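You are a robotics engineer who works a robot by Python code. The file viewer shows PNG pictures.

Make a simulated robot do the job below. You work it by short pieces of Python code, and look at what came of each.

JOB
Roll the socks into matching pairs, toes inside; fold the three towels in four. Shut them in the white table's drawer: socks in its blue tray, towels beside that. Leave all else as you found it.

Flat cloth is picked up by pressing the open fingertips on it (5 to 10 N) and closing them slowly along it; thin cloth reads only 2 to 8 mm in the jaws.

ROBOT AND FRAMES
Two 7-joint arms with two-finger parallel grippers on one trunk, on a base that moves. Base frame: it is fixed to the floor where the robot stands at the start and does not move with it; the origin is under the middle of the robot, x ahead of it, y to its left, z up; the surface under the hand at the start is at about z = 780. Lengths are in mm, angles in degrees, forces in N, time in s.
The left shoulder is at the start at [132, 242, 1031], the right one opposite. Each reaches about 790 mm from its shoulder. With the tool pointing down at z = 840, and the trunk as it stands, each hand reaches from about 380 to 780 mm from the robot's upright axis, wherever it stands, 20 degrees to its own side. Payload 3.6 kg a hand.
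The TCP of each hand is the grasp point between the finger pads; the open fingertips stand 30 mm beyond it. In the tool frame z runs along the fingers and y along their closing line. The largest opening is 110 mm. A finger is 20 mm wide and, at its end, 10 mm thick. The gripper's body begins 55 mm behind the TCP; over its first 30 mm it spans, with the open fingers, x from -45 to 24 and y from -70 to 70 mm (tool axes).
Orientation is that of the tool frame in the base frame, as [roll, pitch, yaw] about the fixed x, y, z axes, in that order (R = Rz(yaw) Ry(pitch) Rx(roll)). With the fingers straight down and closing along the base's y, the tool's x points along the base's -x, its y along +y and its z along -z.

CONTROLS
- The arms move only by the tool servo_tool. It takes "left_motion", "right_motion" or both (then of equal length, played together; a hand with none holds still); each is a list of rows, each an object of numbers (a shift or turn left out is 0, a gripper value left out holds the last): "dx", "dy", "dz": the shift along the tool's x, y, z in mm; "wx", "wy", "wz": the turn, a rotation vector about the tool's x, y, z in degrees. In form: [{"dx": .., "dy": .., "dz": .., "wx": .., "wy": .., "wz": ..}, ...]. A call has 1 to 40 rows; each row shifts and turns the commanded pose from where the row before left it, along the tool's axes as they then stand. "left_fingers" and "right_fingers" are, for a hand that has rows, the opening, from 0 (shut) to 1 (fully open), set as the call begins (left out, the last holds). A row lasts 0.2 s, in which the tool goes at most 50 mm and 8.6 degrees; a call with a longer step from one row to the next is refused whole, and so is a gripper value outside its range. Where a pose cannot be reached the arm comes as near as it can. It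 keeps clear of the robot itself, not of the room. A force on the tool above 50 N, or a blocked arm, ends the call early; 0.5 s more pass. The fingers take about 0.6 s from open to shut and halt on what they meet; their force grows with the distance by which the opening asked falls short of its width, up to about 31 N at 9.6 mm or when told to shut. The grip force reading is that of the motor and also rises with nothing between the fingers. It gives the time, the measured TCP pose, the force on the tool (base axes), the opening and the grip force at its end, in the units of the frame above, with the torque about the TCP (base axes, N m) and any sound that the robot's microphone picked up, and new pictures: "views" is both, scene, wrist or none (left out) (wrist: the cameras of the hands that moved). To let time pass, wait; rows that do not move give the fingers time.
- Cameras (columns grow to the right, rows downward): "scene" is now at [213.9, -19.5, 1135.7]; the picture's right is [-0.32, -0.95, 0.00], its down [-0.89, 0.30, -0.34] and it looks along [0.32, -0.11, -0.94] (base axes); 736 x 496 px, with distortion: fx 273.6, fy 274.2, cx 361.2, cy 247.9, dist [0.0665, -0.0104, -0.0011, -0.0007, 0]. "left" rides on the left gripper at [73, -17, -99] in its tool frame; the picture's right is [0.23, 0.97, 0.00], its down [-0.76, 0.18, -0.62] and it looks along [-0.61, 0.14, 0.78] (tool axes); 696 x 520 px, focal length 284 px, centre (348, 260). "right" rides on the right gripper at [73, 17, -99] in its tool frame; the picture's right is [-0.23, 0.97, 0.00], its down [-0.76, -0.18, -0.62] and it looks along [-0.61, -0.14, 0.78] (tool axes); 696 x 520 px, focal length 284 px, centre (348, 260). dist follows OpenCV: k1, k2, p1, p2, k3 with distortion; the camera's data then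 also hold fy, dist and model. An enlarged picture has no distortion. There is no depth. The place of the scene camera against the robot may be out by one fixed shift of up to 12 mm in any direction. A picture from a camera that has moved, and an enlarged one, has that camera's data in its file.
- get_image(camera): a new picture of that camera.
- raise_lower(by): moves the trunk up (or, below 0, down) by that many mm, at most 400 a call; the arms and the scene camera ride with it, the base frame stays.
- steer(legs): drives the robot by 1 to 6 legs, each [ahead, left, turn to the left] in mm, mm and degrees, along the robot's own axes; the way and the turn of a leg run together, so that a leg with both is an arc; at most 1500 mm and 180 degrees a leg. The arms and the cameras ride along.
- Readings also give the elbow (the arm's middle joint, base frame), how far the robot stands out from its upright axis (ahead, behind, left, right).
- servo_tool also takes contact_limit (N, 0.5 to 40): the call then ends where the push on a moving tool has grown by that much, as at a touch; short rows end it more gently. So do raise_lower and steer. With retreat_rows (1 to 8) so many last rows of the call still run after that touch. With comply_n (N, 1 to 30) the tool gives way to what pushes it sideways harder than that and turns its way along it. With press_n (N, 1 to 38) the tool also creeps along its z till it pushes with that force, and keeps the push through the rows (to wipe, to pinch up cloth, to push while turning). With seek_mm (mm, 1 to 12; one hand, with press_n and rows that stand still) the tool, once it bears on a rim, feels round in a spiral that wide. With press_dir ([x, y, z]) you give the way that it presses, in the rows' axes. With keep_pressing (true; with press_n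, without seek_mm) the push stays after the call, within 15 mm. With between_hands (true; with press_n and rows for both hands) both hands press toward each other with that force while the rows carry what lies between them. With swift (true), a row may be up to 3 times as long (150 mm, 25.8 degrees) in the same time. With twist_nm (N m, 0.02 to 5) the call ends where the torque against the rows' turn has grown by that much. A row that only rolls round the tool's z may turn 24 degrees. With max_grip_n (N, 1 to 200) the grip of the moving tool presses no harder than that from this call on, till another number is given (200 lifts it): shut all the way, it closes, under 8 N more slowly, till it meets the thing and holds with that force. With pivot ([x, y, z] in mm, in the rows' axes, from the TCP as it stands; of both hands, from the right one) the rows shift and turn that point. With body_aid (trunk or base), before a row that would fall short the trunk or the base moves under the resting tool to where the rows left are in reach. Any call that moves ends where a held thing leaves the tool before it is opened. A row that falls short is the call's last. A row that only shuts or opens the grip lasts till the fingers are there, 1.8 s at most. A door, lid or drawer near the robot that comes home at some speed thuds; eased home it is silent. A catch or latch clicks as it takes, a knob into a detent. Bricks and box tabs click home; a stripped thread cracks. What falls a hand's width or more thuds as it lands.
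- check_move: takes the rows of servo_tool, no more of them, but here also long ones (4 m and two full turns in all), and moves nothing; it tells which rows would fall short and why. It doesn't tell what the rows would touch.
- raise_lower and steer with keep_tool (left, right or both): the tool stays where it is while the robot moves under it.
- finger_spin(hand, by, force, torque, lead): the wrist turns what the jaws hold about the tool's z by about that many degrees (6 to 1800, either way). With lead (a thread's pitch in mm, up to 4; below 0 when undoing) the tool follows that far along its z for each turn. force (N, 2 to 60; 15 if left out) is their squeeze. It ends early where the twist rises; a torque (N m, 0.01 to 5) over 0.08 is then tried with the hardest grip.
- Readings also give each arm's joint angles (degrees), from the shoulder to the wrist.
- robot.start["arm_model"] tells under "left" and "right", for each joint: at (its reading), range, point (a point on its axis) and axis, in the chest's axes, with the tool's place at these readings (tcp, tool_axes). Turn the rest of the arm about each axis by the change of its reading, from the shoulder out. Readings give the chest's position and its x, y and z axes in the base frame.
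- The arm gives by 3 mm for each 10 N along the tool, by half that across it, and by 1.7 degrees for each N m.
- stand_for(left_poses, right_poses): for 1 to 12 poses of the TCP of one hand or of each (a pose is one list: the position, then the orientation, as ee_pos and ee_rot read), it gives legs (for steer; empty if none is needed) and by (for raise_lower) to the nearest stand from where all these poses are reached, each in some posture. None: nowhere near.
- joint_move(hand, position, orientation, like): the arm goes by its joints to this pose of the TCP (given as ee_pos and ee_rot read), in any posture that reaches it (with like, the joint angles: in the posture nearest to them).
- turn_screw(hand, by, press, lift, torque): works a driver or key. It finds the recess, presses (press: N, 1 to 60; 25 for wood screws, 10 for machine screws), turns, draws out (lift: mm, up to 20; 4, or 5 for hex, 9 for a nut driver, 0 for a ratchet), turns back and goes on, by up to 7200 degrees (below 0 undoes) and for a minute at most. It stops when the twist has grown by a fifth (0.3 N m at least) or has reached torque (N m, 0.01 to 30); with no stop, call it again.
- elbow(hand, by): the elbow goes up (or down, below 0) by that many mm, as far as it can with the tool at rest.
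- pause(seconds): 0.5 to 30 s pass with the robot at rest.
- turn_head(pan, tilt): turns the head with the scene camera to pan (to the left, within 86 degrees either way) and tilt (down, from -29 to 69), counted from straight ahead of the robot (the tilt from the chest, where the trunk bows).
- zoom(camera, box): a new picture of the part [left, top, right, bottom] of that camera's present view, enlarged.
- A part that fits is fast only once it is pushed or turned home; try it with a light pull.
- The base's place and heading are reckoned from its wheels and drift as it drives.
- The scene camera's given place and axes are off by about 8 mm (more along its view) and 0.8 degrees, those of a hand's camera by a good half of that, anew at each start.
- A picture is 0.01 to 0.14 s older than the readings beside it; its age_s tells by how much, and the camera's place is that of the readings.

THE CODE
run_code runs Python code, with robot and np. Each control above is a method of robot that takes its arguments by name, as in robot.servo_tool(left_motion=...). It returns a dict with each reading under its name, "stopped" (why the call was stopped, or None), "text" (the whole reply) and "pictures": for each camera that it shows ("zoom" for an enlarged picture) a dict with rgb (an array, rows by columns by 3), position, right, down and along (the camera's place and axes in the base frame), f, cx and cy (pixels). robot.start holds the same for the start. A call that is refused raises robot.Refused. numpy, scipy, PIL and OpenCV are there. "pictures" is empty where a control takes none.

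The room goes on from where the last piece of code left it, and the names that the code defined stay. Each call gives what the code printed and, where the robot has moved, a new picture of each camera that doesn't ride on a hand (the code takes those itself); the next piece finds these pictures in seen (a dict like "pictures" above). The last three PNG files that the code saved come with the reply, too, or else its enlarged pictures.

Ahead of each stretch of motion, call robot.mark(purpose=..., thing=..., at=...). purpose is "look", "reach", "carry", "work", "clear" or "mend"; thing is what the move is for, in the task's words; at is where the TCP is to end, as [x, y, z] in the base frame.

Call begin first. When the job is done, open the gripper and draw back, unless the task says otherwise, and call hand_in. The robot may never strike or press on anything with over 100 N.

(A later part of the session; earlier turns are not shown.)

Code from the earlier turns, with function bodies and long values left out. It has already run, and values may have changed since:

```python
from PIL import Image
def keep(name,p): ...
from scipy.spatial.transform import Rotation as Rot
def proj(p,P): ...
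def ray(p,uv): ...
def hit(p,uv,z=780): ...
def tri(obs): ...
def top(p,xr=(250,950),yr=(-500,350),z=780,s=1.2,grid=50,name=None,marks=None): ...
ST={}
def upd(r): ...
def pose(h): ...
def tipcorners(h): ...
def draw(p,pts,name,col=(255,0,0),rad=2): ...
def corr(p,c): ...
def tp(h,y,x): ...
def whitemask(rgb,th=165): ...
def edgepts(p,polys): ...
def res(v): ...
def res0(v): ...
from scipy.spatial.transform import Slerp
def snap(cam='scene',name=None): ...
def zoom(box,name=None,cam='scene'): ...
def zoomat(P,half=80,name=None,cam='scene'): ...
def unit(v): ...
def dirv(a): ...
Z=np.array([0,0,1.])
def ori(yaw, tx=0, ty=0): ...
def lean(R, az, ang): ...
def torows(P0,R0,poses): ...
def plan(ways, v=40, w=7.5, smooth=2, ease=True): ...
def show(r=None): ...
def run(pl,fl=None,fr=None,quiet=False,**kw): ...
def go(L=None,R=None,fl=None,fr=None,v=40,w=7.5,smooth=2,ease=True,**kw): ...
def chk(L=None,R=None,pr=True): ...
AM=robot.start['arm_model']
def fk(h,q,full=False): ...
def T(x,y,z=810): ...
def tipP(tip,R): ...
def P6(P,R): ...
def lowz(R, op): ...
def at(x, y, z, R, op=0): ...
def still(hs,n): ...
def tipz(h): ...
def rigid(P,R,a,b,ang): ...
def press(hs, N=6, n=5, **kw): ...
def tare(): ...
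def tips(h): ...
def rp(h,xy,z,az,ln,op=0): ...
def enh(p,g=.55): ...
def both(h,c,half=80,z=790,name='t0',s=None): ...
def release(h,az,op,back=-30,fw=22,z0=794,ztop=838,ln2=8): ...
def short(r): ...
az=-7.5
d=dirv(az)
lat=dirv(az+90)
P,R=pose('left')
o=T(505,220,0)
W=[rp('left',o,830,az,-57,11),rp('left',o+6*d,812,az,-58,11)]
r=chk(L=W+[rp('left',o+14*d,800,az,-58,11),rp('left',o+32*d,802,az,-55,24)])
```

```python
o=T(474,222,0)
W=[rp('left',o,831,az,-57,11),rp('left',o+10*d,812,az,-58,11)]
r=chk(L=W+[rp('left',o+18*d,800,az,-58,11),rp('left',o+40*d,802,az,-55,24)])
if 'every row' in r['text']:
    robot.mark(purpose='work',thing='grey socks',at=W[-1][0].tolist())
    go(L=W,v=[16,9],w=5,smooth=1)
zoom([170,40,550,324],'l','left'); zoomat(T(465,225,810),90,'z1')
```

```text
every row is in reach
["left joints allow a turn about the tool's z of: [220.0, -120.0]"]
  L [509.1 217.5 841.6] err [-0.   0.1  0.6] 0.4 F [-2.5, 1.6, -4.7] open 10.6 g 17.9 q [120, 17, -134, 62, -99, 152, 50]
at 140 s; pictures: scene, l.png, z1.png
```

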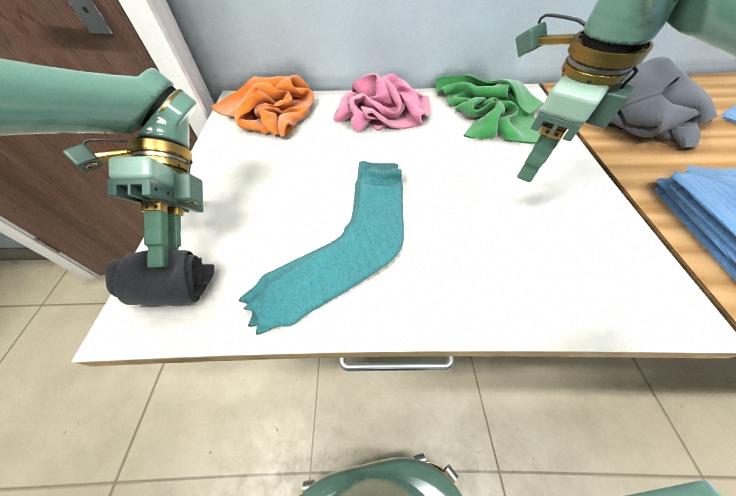

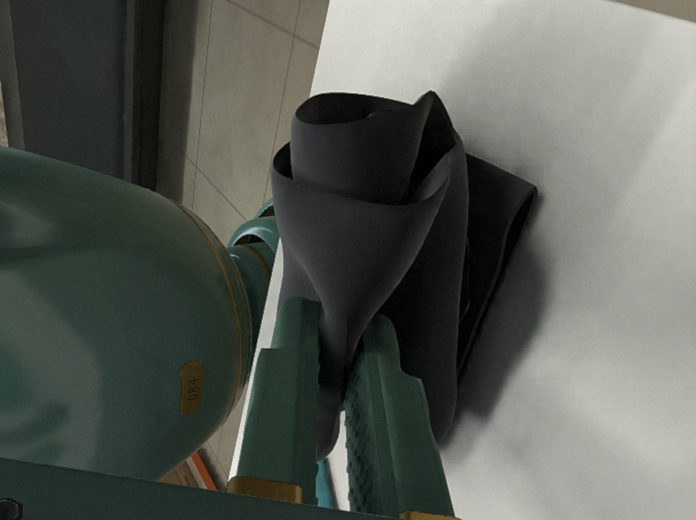

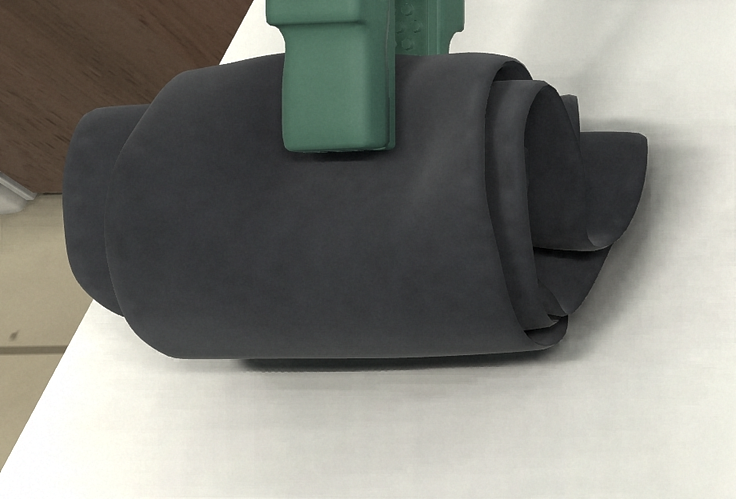

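```python
robot.mark(purpose='work',thing='grey socks',at=(o+25*d+[0,0,830]).tolist())
go(L=[rp('left',o+24*d,802,az,-58,11)],v=7)
zoom([170,40,550,324],'z0','left')
robot.mark(purpose='clear',thing='grey socks',at=[500,210,900])
W=[rp('left',o+29*d,797,az,-57,24),rp('left',o+55*d,800,az,-52,24),rp('left',o+62*d,850,az,-30,24),rp('left',o+30*d-30*lat,868,az-20,0,24)]
r=chk(L=W)
go(L=W,fl=24,v=[3,9,20,25],w=8)
zoom([170,40,550,324],'l','left'); zoomat(T(480,220,800),90,'z1')
```

```text
["left joints allow a turn about the tool's z of: [210.0, -130.0]"]
  L [522.8 215.1 830.6] err [-0.2 -0.4 -0.4] 0.3 F [-3.0, 1.9, -3.9] open 10.6 g 17.4 q [118, 12, -139, 54, -100, 156, 41]
every row is in reach
["left joints allow a turn about the tool's z of: [270.0, -110.0]"]
  L [499.4 188.8 898.1] err [-0.4  0.5  0.1] 0.6 F [-1.6, 1.7, -4.4] open 23.7 g 0.0 q [127, 46, -102, 115, -110, 104, 97]
at 145 s; pictures: scene, z0.png, l.png, z1.png
```

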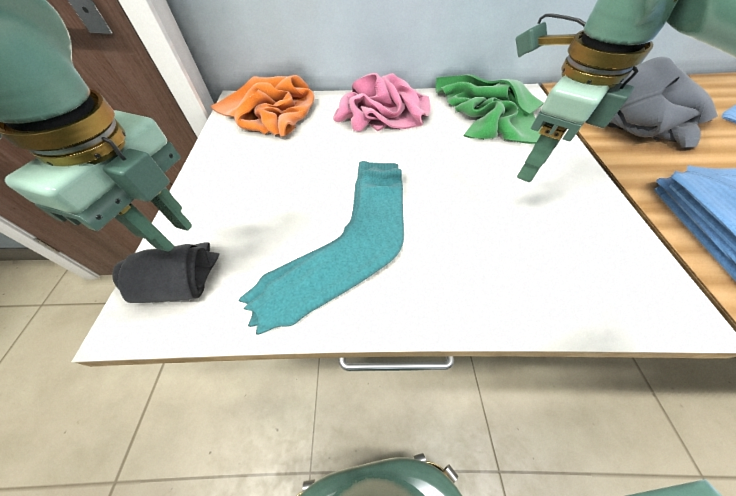

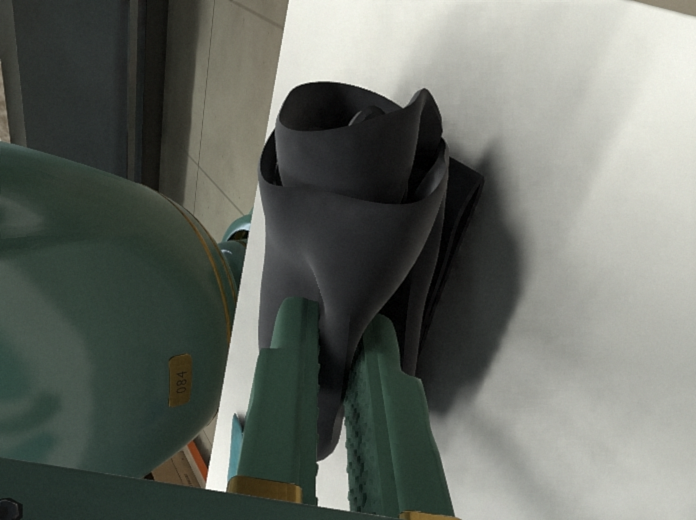

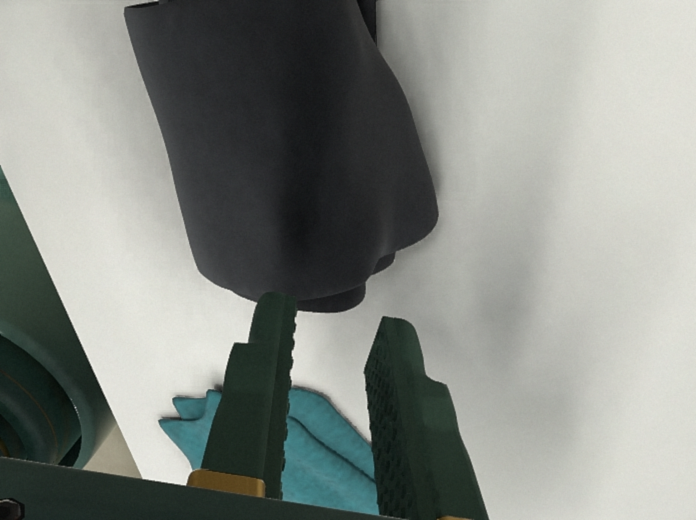

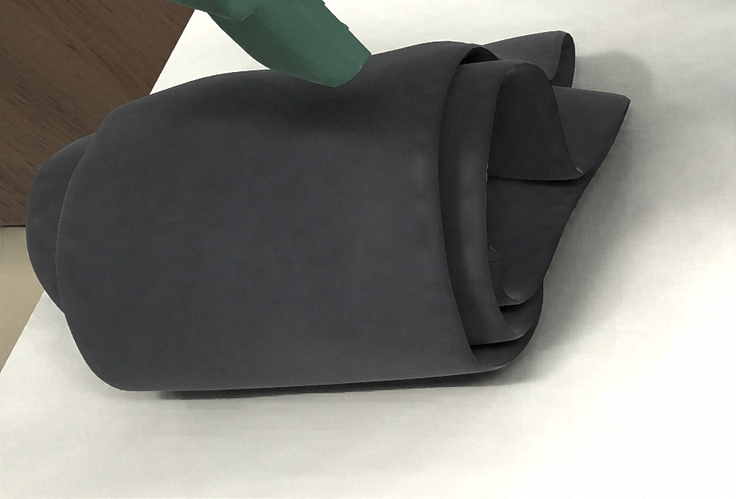

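```python
pl=snap('left'); zs=zoomat(T(480,220,800),130)
a=top(enh(pl),xr=(390,570),yr=(130,330),z=800,s=3.2,grid=20); b=top(enh(zs),xr=(390,570),yr=(130,330),z=800,s=3.2,grid=20)
Image.fromarray(np.hstack([a,b])).save('t0.png')
top(zoomat(T(530,-20,782),260),xr=(360,730),yr=(-200,170),z=785,s=2.4,grid=20,name='t1')
```

```text
at 145 s; pictures: t0.png, t1.png
```

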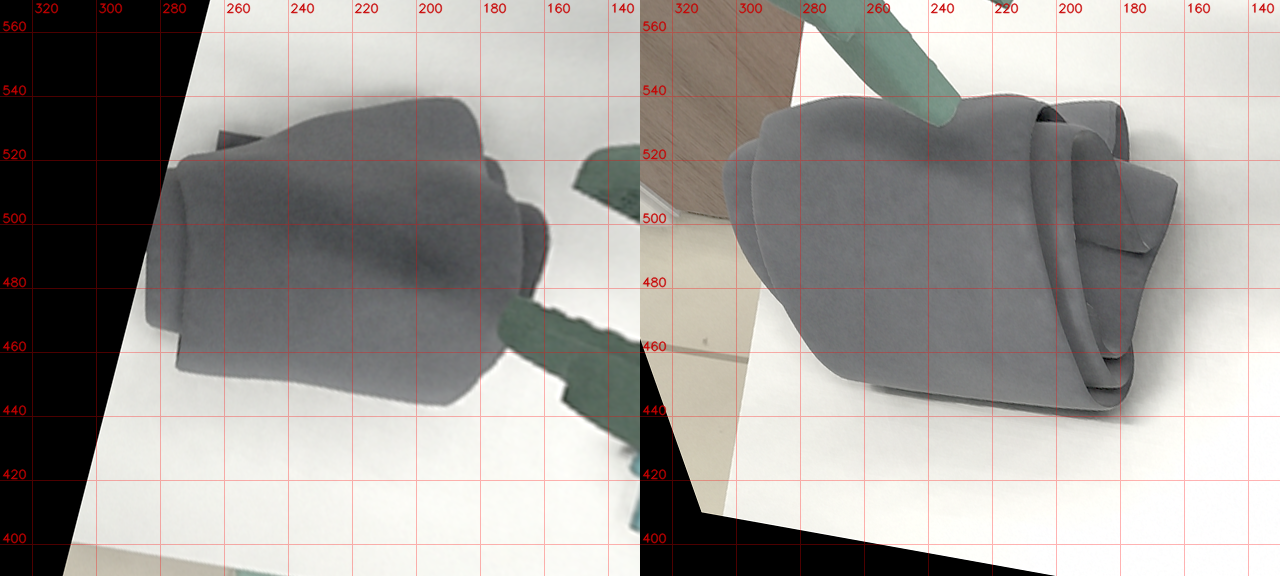

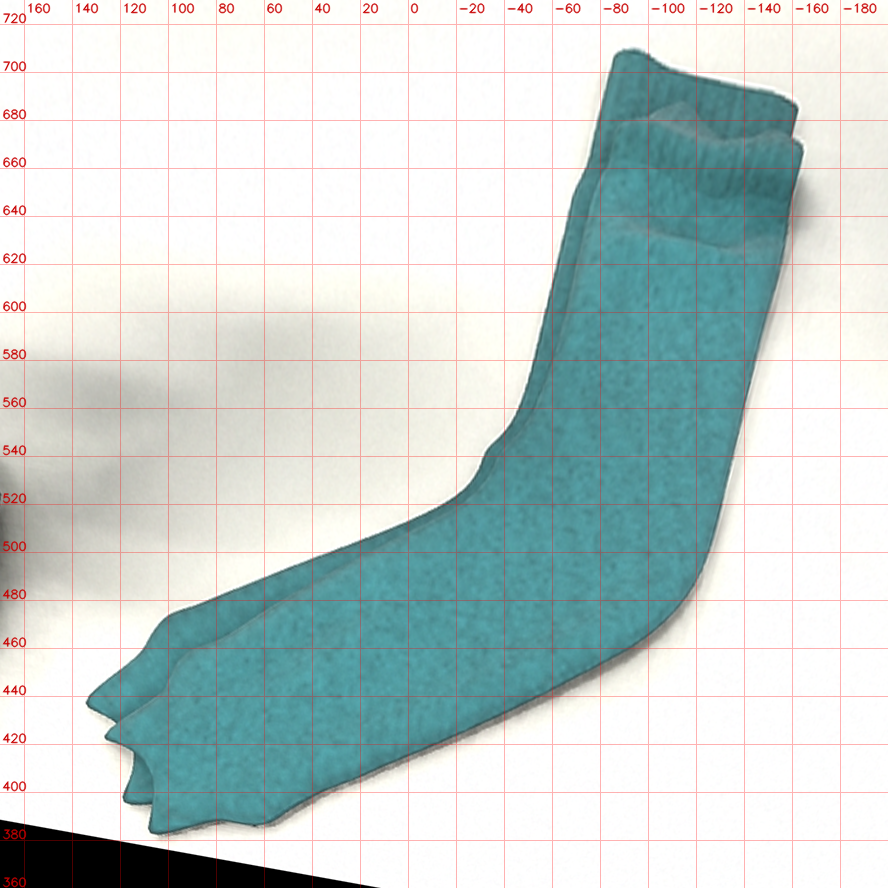

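```python
tare(); az=-67.5; d=dirv(az); lat=dirv(az+90); o=T(410,121,0); c=o+19*d
Rw=[(T(470,-80,880),ori(-150)),rp('right',c,815,az,4,30),rp('right',c,792,az,4,30)]
Lw=[(T(560,250,940),ori(215)),(T(600,290,960),ori(190)),(T(600,290,960),ori(190))]
test=[rp('right',o+50*d,822,az,-25,5),rp('right',o+105*d,793,az,-50,5),rp('right',o+130*d,800,az,-48,5)]
r=chk(L=Lw+[Lw[-1]]*3,R=Rw+test)
if 'every row' in r['text']:
    robot.mark(purpose='reach',thing='toes of the teal socks',at=Rw[-1][0].tolist())
    go(L=Lw,R=Rw,fr=30,v=[45,40,14])
    zoom([170,40,550,324],'r','right'); both('right',(425,90),80,z=785)
```

```text
every row is in reach
["left joints allow a turn about the tool's z of: [180.0, -190.0]", "right joints allow a turn about the tool's z of: [150.0, -220.0]"]
  L [600.3 290.6 960.5] err [0.3 0.6 0.5] 0.3 F [-1.7, 1.3, -5.1] open 23.7 g 0.0 q [137, 44, -112, 84, -106, 111, 11]
  R [417.9 106.5 823.4] err [ 1.4  1.1 -0.3] 0.3 F [0.1, 1.0, 1.3] open 30.2 g 0.0 q [101, -8, -87, 93, -140, 122, 36]
at 148 s; pictures: scene, r.png, t0.png
```

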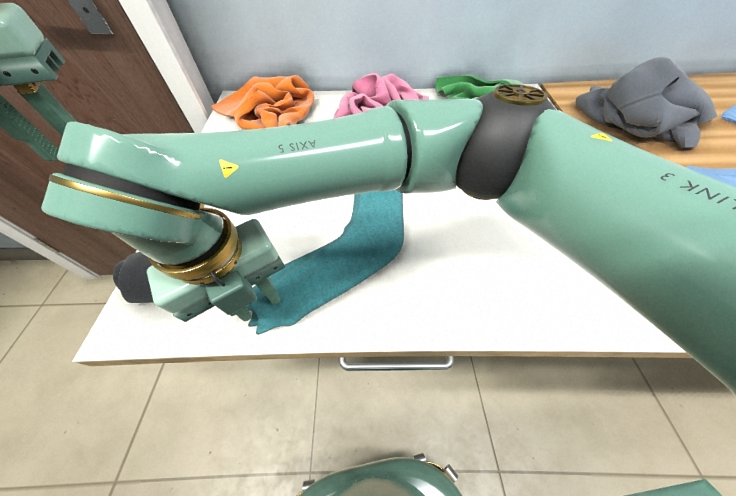

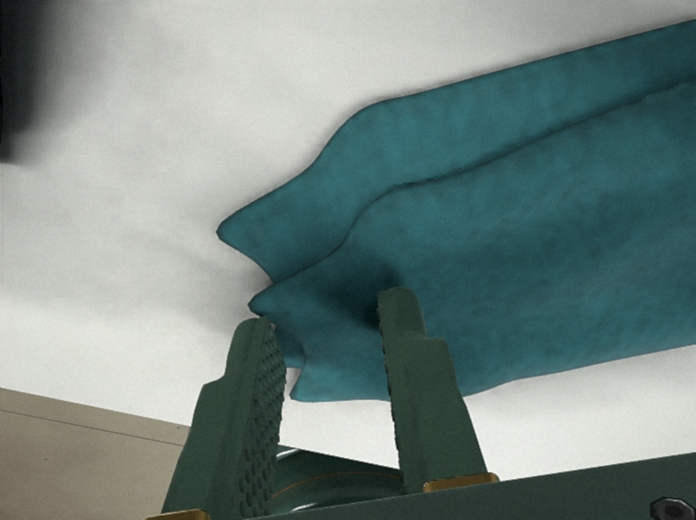

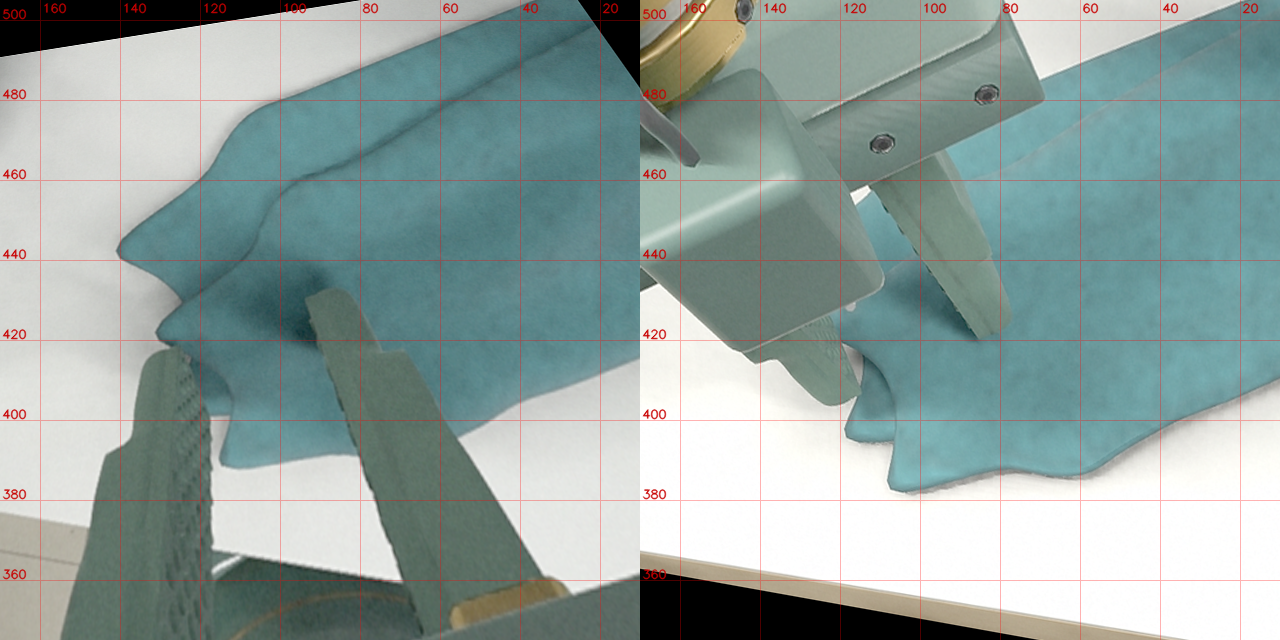

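```python
tare(); o=T(413,125,0); c=o+19*d
robot.mark(purpose='work',thing='teal socks',at=rp('right',c,783,az,4,30)[0].tolist())
go(R=[rp('right',c,785,az,4,30)],quiet=True)
press(['right'],7,n=4,quiet=True); press(['right'],7,n=2,fr=0,max_grip_n=7); print(tipz('right'))
zoom([190,70,530,324],'r','right')
```

```text
["right joints allow a turn about the tool's z of: [150.0, -220.0]"]
["right joints allow a turn about the tool's z of: [150.0, -220.0]"]
["right joints allow a turn about the tool's z of: [150.0, -220.0]"]
  R [419.3 109.  813.2] err [-0.1 -0.2  0.3] 0.5 F [-0.3, 1.9, 7.9] open 4.6 g 6.9 q [100, -8, -88, 92, -140, 121, 36]
782.4154771370766
at 152 s; pictures: scene, r.png
```

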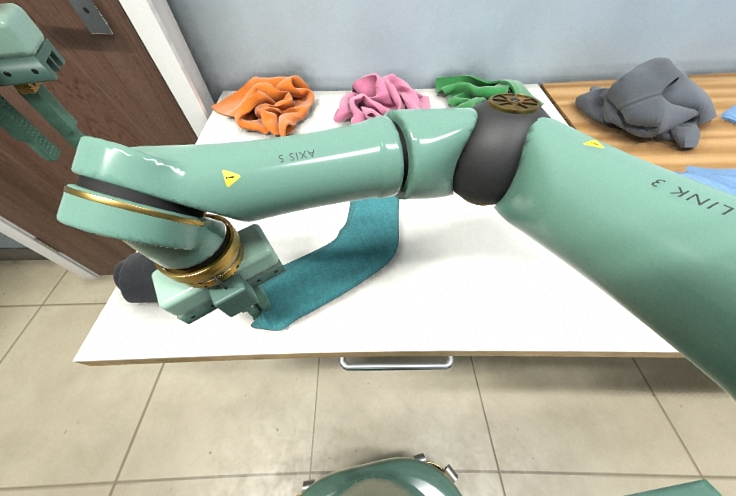

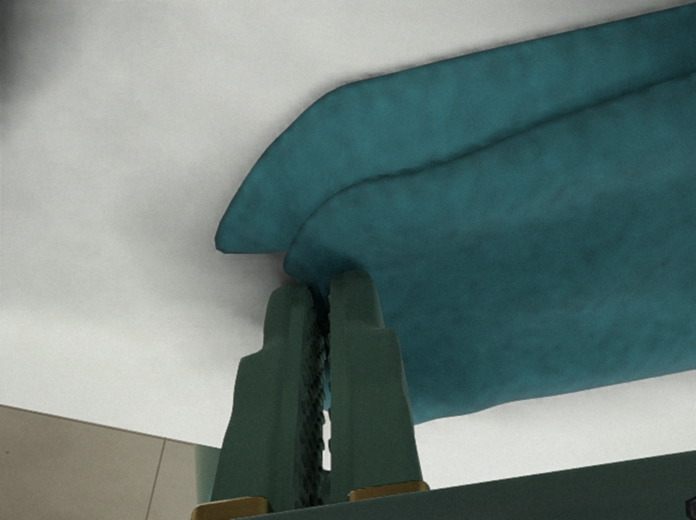

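```python
W=[rp('right',o+26*d,806,az,-8,5),rp('right',o+52*d,820,az,-26,5)]
robot.mark(purpose='work',thing='teal socks',at=W[-1][0].tolist())
go(R=W,v=14,w=7,max_grip_n=20)
zoom([170,40,550,324],'r','right'); zoomat(T(430,85,800),90,'z1')
```

```text
["right joints allow a turn about the tool's z of: [160.0, -210.0]"]
  R [438.5  64.3 850.4] err [ 0.6 -0.5 -2. ] 0.4 F [-0.3, 1.4, 0.7] open 3.7 g 18.5 q [86, 12, -67, 106, -131, 108, 32]
at 154 s; pictures: scene, r.png, z1.png
```

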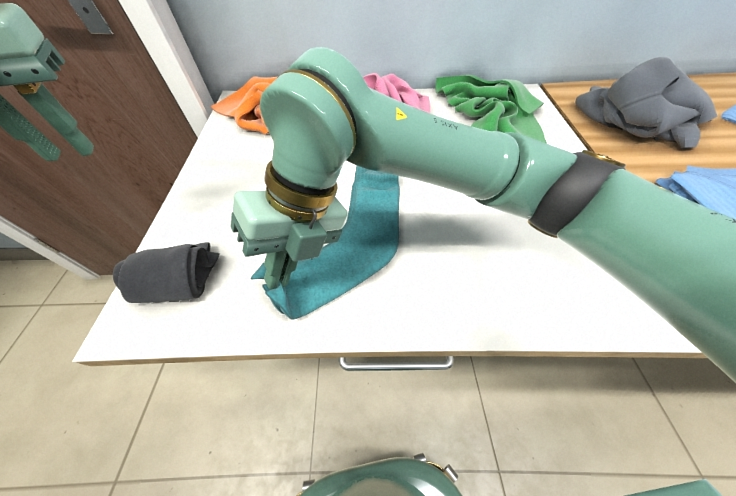

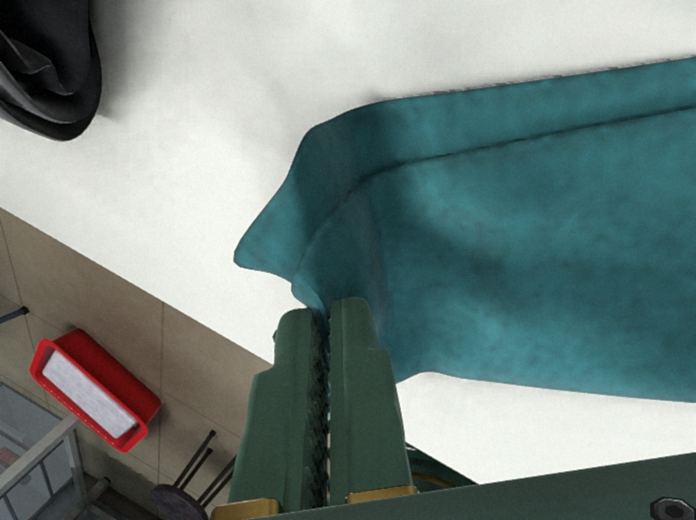

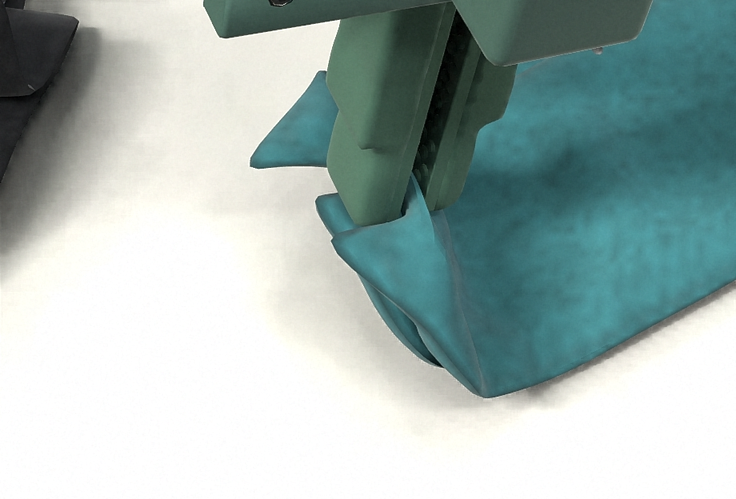

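```python
W=[rp('right',o+85*d,812,az,-44,5),rp('right',o+108*d,794,az,-54,5)]
robot.mark(purpose='work',thing='teal socks',at=W[-1][0].tolist())
go(R=W,v=14,w=7)
zoomat(T(445,50,795),90,'z0')
release('right',az,14,z0=792,back=-30,fw=20,ztop=832,ln2=5)
zoom([170,40,550,324],'r','right'); both('right',(455,30),90,z=790)
```

```text
STOPPED: stopped in row 7 (right hand): the arm was blocked (forearm on something outside); the commanded pose is now the measured one
["right joints allow a turn about the tool's z of: [190.0, -190.0]", 'the right forearm leant on something, up to 16 N', 'stops so far: 1', 'stopped in row 7 (right hand): the arm was blocked (forearm on something outside); the commanded pose is now the measured one']
  R [461.3   9.9 828.9] err [-2.3  7.1  7.2] 2.3 F [-0.2, 2.0, 0.7] open 3.5 g 17.6 q [66, 24, -51, 105, -114, 95, 14]
["right joints allow a turn about the tool's z of: [160.0, -210.0]", 'the right forearm leant on something, up to 18 N', 'stops so far: 1']
  R [439.7  61.6 862.9] err [-0.1 -0.2 -0.5] 0.4 F [-0.1, 1.2, 1.4] open 13.4 g 0.0 q [107, 0, -85, 98, -136, 125, 32]
at 159 s; pictures: scene, z0.png, r.png, t0.png
```

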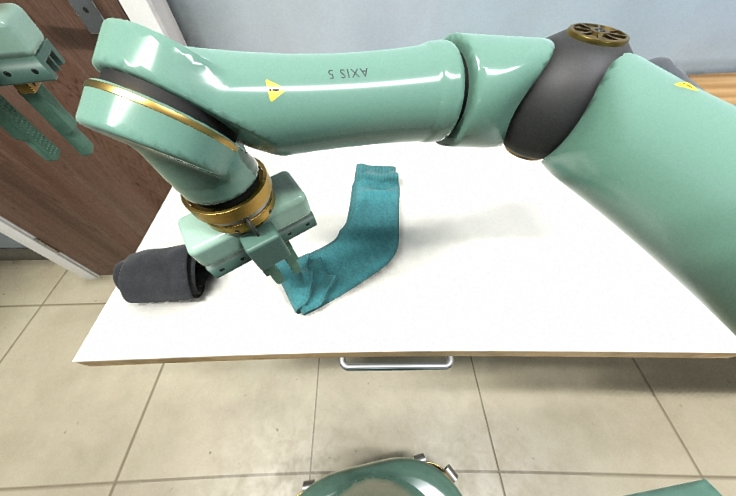

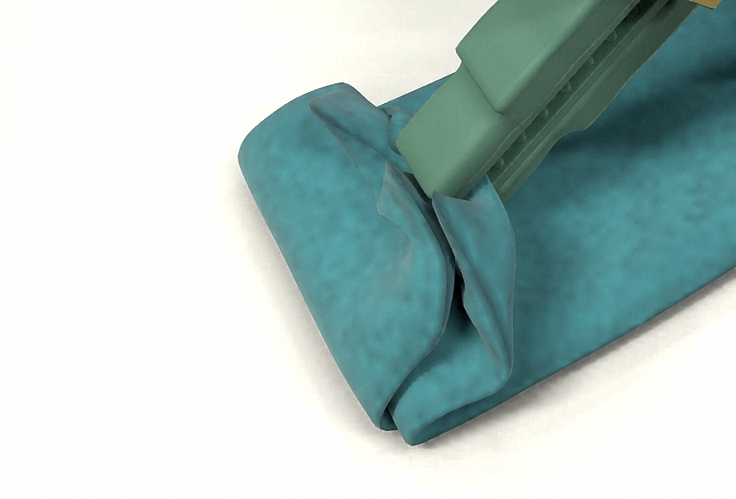

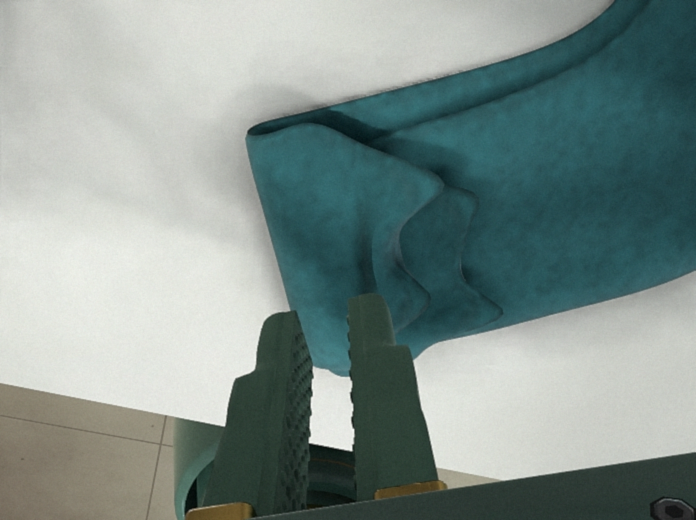

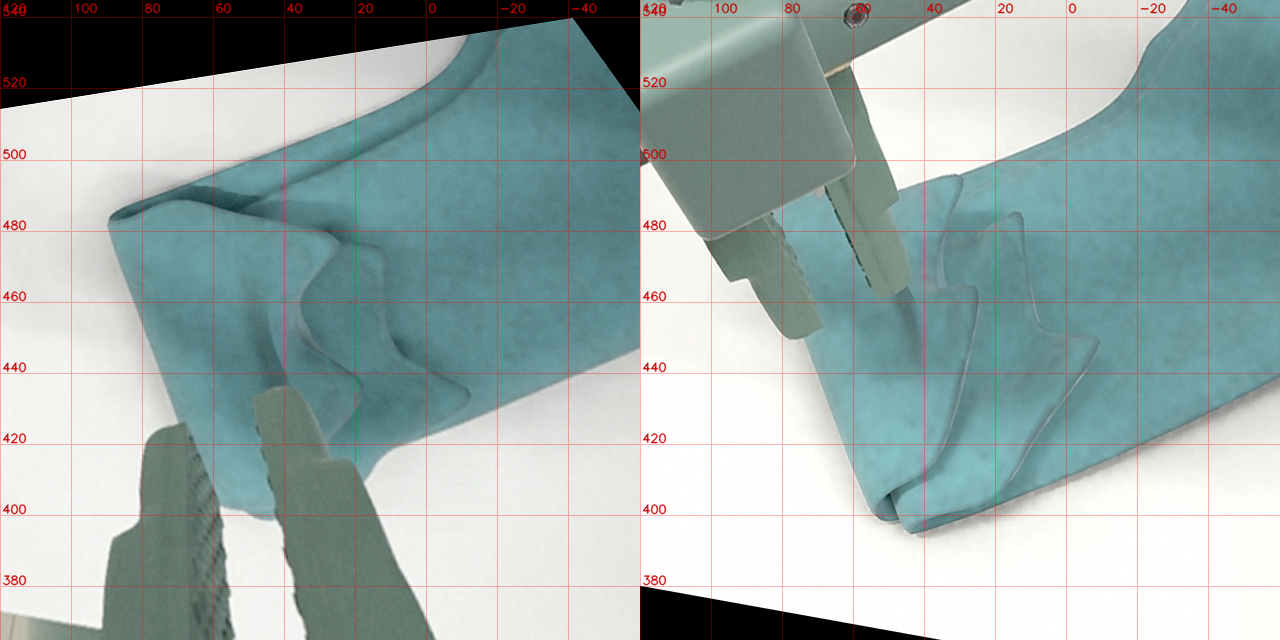

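```python
for q in([86,12,-67,106,-131,108,32],[66,24,-51,105,-114,95,14]):
    P,RR,pts=fk('right',q,True); print(np.round(P),np.round(pts[3]),np.round(pts[4]),np.round(pts[5]))
def jac(h,q):
    m=AM[h]; R=np.eye(3); t=np.zeros(3); pts=[]; ax=[]
    for i in range(7):
        p=np.array(m['point'][i]); a=unit(m['axis'][i]); pts.append(R@p+t); ax.append(R@a)
        Ri=Rot.from_rotvec(a*np.radians(q[i]-m['at'][i])).as_matrix(); t=t+R@(p-Ri@p); R=R@Ri
    C=np.array(ST['chest axes']).T; c=np.array(ST['chest position'])
    P=c+C@(R@np.array(m['tcp'])+t); RR=C@R@np.array(m['tool_axes']).T
    pts=[c+C@p for p in pts]; ax=[C@a for a in ax]
    J=np.array([np.r_[np.cross(a,P-p),200*a] for a,p in zip(ax,pts)]).T
    return P,RR,pts,J
def simik(h,poses,q=None,Wt=np.ones(7)):
    q=np.array(ST[h+'_joint angles'] if q is None else q,float); lo,hi=np.array(AM[h]['range']).T; out=[]
    for Pt,Rt in poses:
        for it in range(6):
            P,RR,pts,J=jac(h,q); e=np.r_[Pt-P,200*(Rt*Rot.from_matrix(RR).inv()).as_rotvec()]
            w=Wt.copy()
            for k in range(3):
                dq=np.degrees(w*(J.T@np.linalg.solve(J@np.diag(w)@J.T+25*np.eye(6),e)))
                bad=((q+dq>hi)&(dq>0))|((q+dq<lo)&(dq<0))
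                if not (bad&(w>1e-3)).any(): break
                w[bad]=1e-4
            q=np.clip(q+dq,lo,hi)
        P,RR,pts,J=jac(h,q); out.append((q.copy(),pts,np.linalg.norm(Pt-P)))
    return out
def interp(a,b,n):
    sl=Slerp([0,1],Rot.concatenate([a[1],b[1]])); return [(a[0]+(b[0]-a[0])*t,sl(t)) for t in np.arange(1,n+1)/n]
def fkp(h,q): P,RR=fk(h,q); return P,Rot.from_matrix(RR)
for h,qa,qb in[('right',[100,-8,-88,92,-140,121,36],[86,12,-67,106,-131,108,32]),('right',[86,12,-67,106,-131,108,32],[66,24,-51,105,-114,95,14]),('right',[66,24,-51,105,-114,95,14],[107,0,-85,98,-136,125,32]),
  ('left',[94,68,-80,130,-129,105,54],[119,20,-120,98,-132,144,42]),('left',[98,56,-82,124,-126,102,56],[111,0,-123,33,-119,159,37]),('right',[99,60,-69,103,-139,130,-45],[101,-8,-87,93,-140,122,36])]:
    o_=simik(h,interp(fkp(h,qa),fkp(h,qb),12),qa)[-1]; print(h,np.round(o_[0]),qb,round(o_[1][3][2]),round(fk(h,qb,True)[2][3][2]))
```

```text
[439.  64. 852.] [ 424. -280.  922.] [ 458. -194.  949.] [ 470.  -13. 1023.]
[460.  12. 828.] [ 362. -348.  845.] [ 428. -281.  866.] [ 518. -126.  945.]
right [  86.   12.  -67.  106. -131.  108.   32.] [86, 12, -67, 106, -131, 108, 32] 921 922
right [  66.   24.  -51.  105. -114.   95.   14.] [66, 24, -51, 105, -114, 95, 14] 845 845
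right [ 107.   -0.  -85.   98. -137.  126.   32.] [107, 0, -85, 98, -136, 125, 32] 1023 1025
left [ 117.   21. -117.   98. -138.  149.   38.] [119, 20, -120, 98, -132, 144, 42] 1060 1070
left [ 111.    0. -123.   33. -119.  159.   37.] [111, 0, -123, 33, -119, 159, 37] 1028 1028
right [  91.   -9.  -78.   93. -163.  141.   21.] [101, -8, -87, 93, -140, 122, 36] 943 992
at 159 s; pictures: none, as the robot has not moved
```

```python
class Halt(Exception): pass
ELMIN=878
_run0=run
def clear(pl,pr=False):
    ok=True
    for h in pl:
        o_=simik(h,pl[h]); ez=min(x[1][3][2] for x in o_); wz=min(x[1][5][2] for x in o_); er=max(x[2] for x in o_)
        if pr or ez<ELMIN: print('  sim',h,'elbow min',round(ez),'wrist min',round(wz),'err',round(er,1),'q',np.round(o_[-1][0]).astype(int).tolist())
        ok&=ez>=ELMIN
    return ok
def run(pl,fl=None,fr=None,quiet=False,allow=False,low=False,**kw):
    if not low and not clear(pl): raise Halt('elbow would be low')
    hs=list(pl); N=len(pl[hs[0]]); rows={h:torows(*pose(h),pl[h]) for h in hs}
    for i in range(0,N,40):
        a={h+'_motion':rows[h][i:i+40] for h in hs}
        if fl is not None and 'left' in hs: a['left_fingers']=float(np.clip(fl/110,0,1))
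        if fr is not None and 'right' in hs: a['right_fingers']=float(np.clip(fr/110,0,1))
        r=upd(robot.servo_tool(**a,**kw))
        ex=[l for l in r['text'].split('\n') if not l.startswith(('t:','left_','right_','trunk travel','robot x','stands out','chest','head pan','stops so far')) and 'joints allow' not in l]
        if ex: print(ex)
        if r['stopped']: break
    if not quiet or r['stopped']:
        for h in hs:
            P,R=pose(h); print(' ',h[0].upper(),P,'err',np.round(P-pl[h][-1][0],1),round(np.degrees((R.inv()*pl[h][-1][1]).magnitude()),1),'F',ST[h+'_ft_force'],'open',ST[h+'_opening'],'g',ST[h+'_gripper_force'],'q',np.round(ST[h+'_joint angles']).astype(int).tolist(),'elb',ST[h+'_elbow'][2])
    if r['stopped'] and not allow: raise Halt(r['stopped'])
    return r
def simelbow(h,by,q=None):
    q=np.array(ST[h+'_joint angles'] if q is None else q,float); tgt=fkp(h,q); z0=fk(h,q,True)[2][3][2]
    for i in range(200):
        P,RR,pts,J=jac(h,q)
        if (pts[3][2]-z0-by)*np.sign(by)>=0: break
        n=np.linalg.svd(J)[2][-1]; s=np.sign(fk(h,q+n,True)[2][3][2]-pts[3][2])*np.sign(by)
        q=simik(h,[tgt],q+s*n)[0][0]
    return q
def dense(ws,p0):
    out=[]
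    for w in ws: out+=interp(p0,w,4); p0=w
    return out
az=-67; d=dirv(az); o=T(443,73,0)
def flipW(h,o,az,s0,travel,ztop,zend,lnend,op):
    d=dirv(az); return [rp(h,o+(s0-4)*d,786+(ztop-786)*.55,az,3,op),rp(h,o+(s0+.17*travel)*d,ztop,az,lnend*.36,op),rp(h,o+(s0+.66*travel)*d,ztop-9,az,lnend*.84,op),rp(h,o+(s0+travel)*d,zend,az,lnend,op)]
W=[rp('right',o+12*d,784,az,5,34)]+flipW('right',o,az,12,70,826,797,-50,8)
for by in(0,30,60,90):
    q=simelbow('right',by) if by else ST['right_joint angles']
    o_=simik('right',dense(W,pose('right')),q); print(by,np.round(q),round(min(x[1][3][2] for x in o_)),round(max(x[2] for x in o_),1),np.round(o_[-1][0]))
```

```text
0 [ 107.   -0.  -85.   98. -136.  125.   32.] 862 0.0 [  69.   28.  -51.  102. -111.   97.    7.]
30 [ 113.   -0.  -90.   98. -125.  115.   37.] 895 0.0 [  76.   33.  -62.  102. -100.   87.   10.]
60 [ 120.   -1.  -96.   98. -115.  106.   41.] 926 0.0 [ 84.  35. -73. 102. -90.  78.  10.]
90 [ 126.   -2. -102.   98. -105.   97.   44.] 955 0.0 [ 91.  37. -82. 102. -81.  71.  10.]
at 159 s; pictures: none, as the robot has not moved
```

```python
az=-68.5; d=dirv(az); lat=dirv(az+90); o=T(443,73,0)
robot.mark(purpose='mend',thing='teal socks',at=pose('right')[0].tolist())
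upd(robot.elbow(hand='right',by=60)); print(ST['right_elbow'])
def grip(h,c,az,ln,op,zup,N=6):
    tare(); W=[rp(h,c,zup,az,ln,op),rp(h,c,786,az,ln,op)]; k='f'+h[0]
    go(**{h[0].upper():W,k:op},v=[25,14],quiet=True)
    press([h],N,n=4,quiet=True); press([h],N,n=2,max_grip_n=7,**{k:0})
robot.mark(purpose='work',thing='teal socks',at=(o+13*d+[0,0,814]).tolist())
grip('right',o+13*d,az,5,36,812)
W=flipW('right',o,az,13,69,826,797,-50,8)
robot.mark(purpose='work',thing='teal socks',at=W[-1][0].tolist())
go(R=W,v=14,w=7,max_grip_n=20)
zoom([170,40,550,324],'r','right'); zoomat(T(465,10,795),90,'z1')
```

```text
[438.9, -211.1, 1083.9]
  R [446.8  63.6 817.3] err [0.3 0.3 1. ] 0.5 F [0.8, 0.2, 7.6] open 8.3 g 4.7 q [114, -1, -100, 96, -119, 102, 43] elb 1055.0
  R [481.6 -25.4 824.3] err [ 0.1 -0.7 -2.7] 0.5 F [0.0, 1.9, 0.1] open 5.3 g 17.3 q [83, 36, -72, 103, -91, 77, 12] elb 922.1
at 168 s; pictures: scene, r.png, z1.png
```

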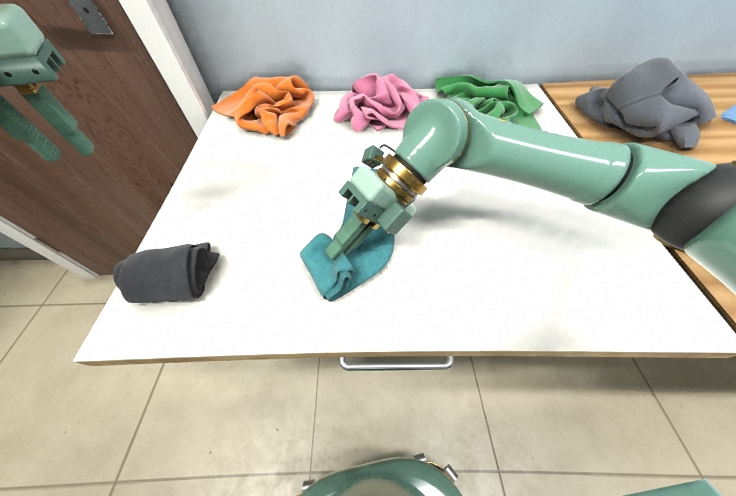

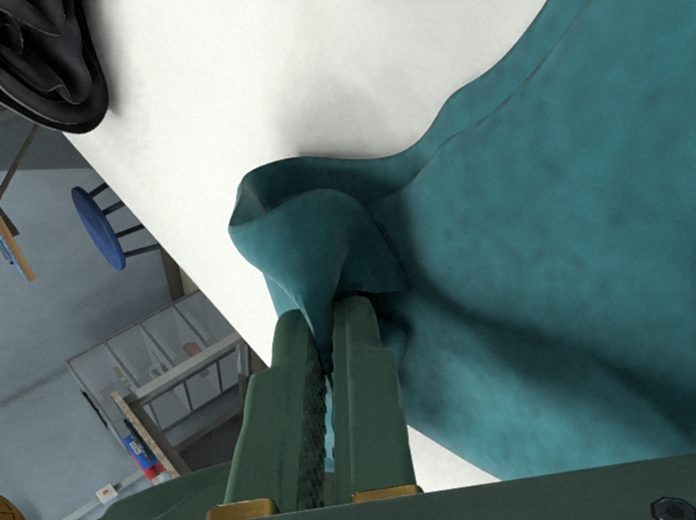

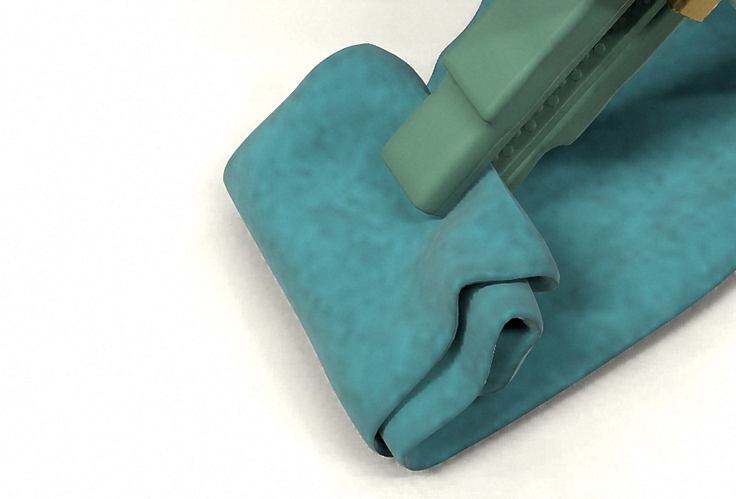

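```python
robot.mark(purpose='work',thing='teal socks',at=(tips('right')+60*Z).tolist())
go(R=[rp('right',o+88*d,795,az,-50,6)],quiet=True)
release('right',az,18,z0=792,back=-28,ztop=838,ln2=8)
zoom([170,40,550,324],'r','right'); both('right',(510,-30),110,z=792)
```

```text
R [463.5  20.7 870. ] err [ 0.3 -1.  -0.4] 0.4 F [0.3, 0.9, 1.5] open 18.2 g 0.1 q [120, 5, -97, 100, -118, 110, 36] elb 1090.0
at 171 s; pictures: scene, r.png, t0.png
```

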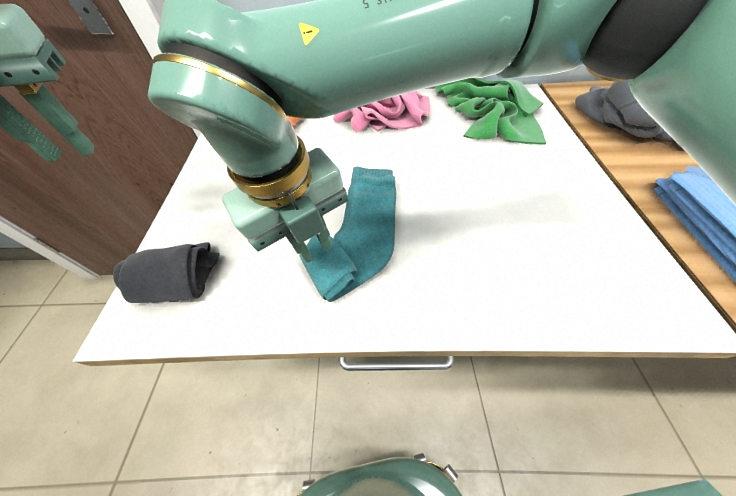

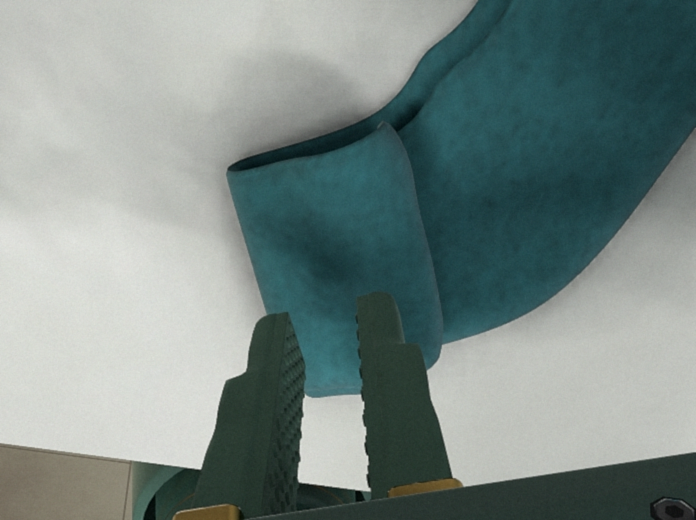

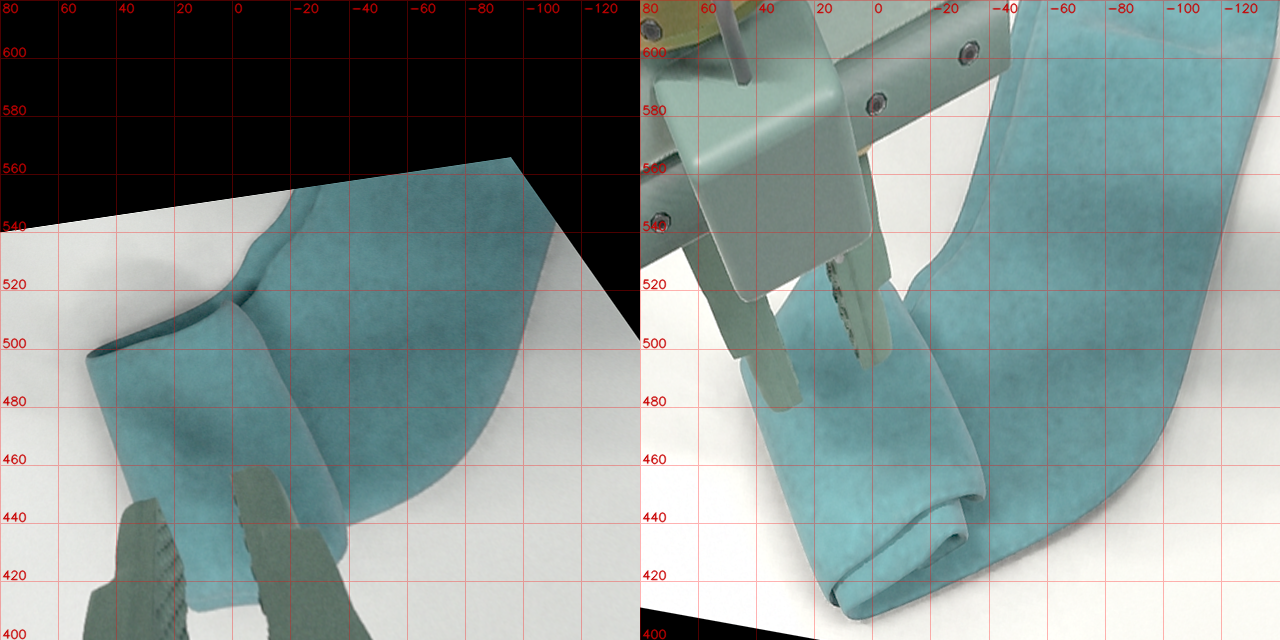

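```python
az=-68; d=dirv(az); o=T(455,33,0)
robot.mark(purpose='work',thing='teal socks',at=(o+15*d+[0,0,816]).tolist())
grip('right',o+14*d,az,8,40,818)
W=[rp('right',(460,20),810,-66,5,12),rp('right',(472,6),830,-54,-12,12),rp('right',(508,-26),824,-31,-34,12),rp('right',(539,-56),799,-16,-47,12)]
r=chk(R=W+[rp('right',(560,-62),805,-16,-44,20)])
if 'every row' in r['text']:
    robot.mark(purpose='work',thing='teal socks',at=W[-1][0].tolist())
    go(R=W,v=14,w=7,max_grip_n=20)
zoom([170,40,550,324],'r','right'); zoomat(T(520,-50,795),100,'z1')
```

```text
R [458.2  24.3 819.4] err [ 0.1 -0.4  0.9] 0.5 F [-0.4, 0.6, 8.3] open 13.1 g 4.4 q [114, 4, -100, 100, -121, 106, 39] elb 1058.0
every row is in reach
  R [560.7 -62.2 828.2] err [ 0.6 -0.2 -3. ] 0.3 F [-0.3, 1.9, 0.4] open 6.7 g 24.2 q [107, 5, -108, 41, -92, 137, -90] elb 1015.0
at 180 s; pictures: scene, r.png, z1.png
```

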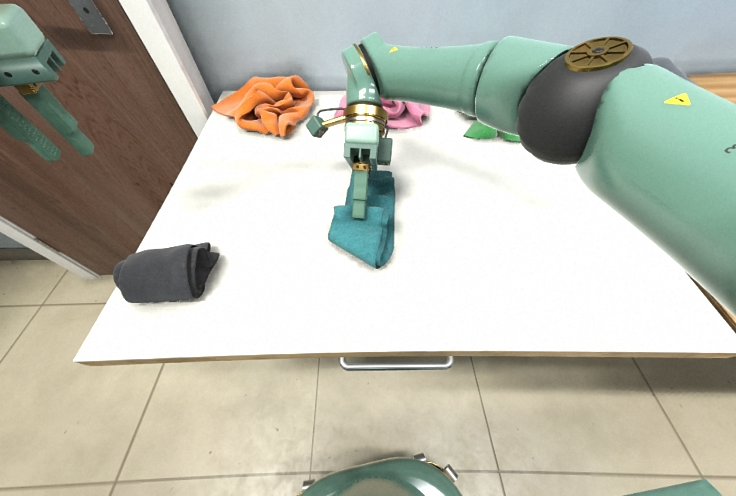

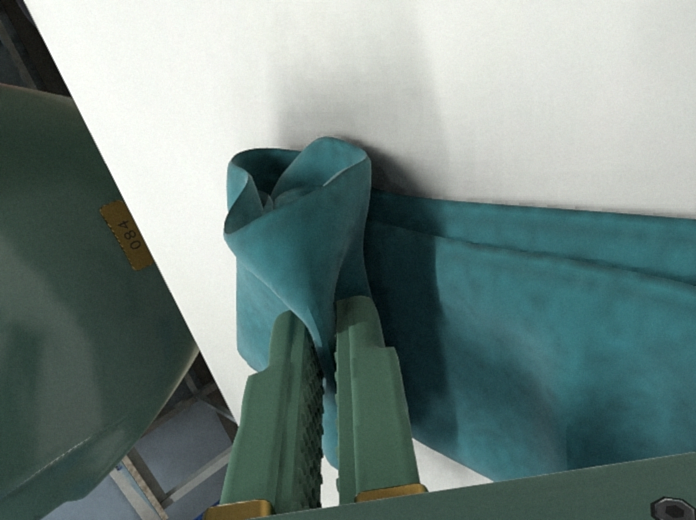

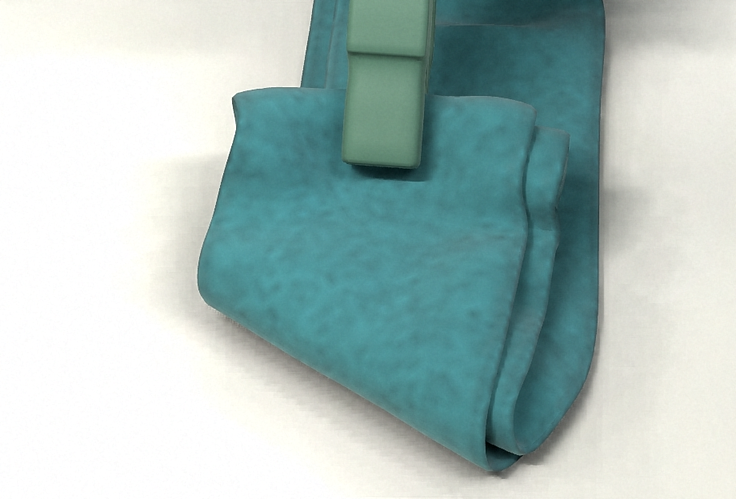

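```python
robot.mark(purpose='work',thing='teal socks',at=(tips('right')+60*Z).tolist())
go(R=[rp('right',(538,-72),799,-17,-47,7)],v=9,quiet=True)
zoomat(T(520,-50,795),100,'z0')
release('right',-17,20,z0=793,back=-38,fw=18,ztop=842)
zoom([170,40,550,324],'r','right'); both('right',(575,-80),130,z=792)
```

```text
R [497.4 -59.8 874. ] err [ 0.2 -0.8 -0.5] 0.3 F [0.0, 1.0, 1.2] open 19.8 g 0.1 q [122, 23, -98, 111, -119, 102, -17] elb 1094.1
at 184 s; pictures: scene, z0.png, r.png, t0.png
```

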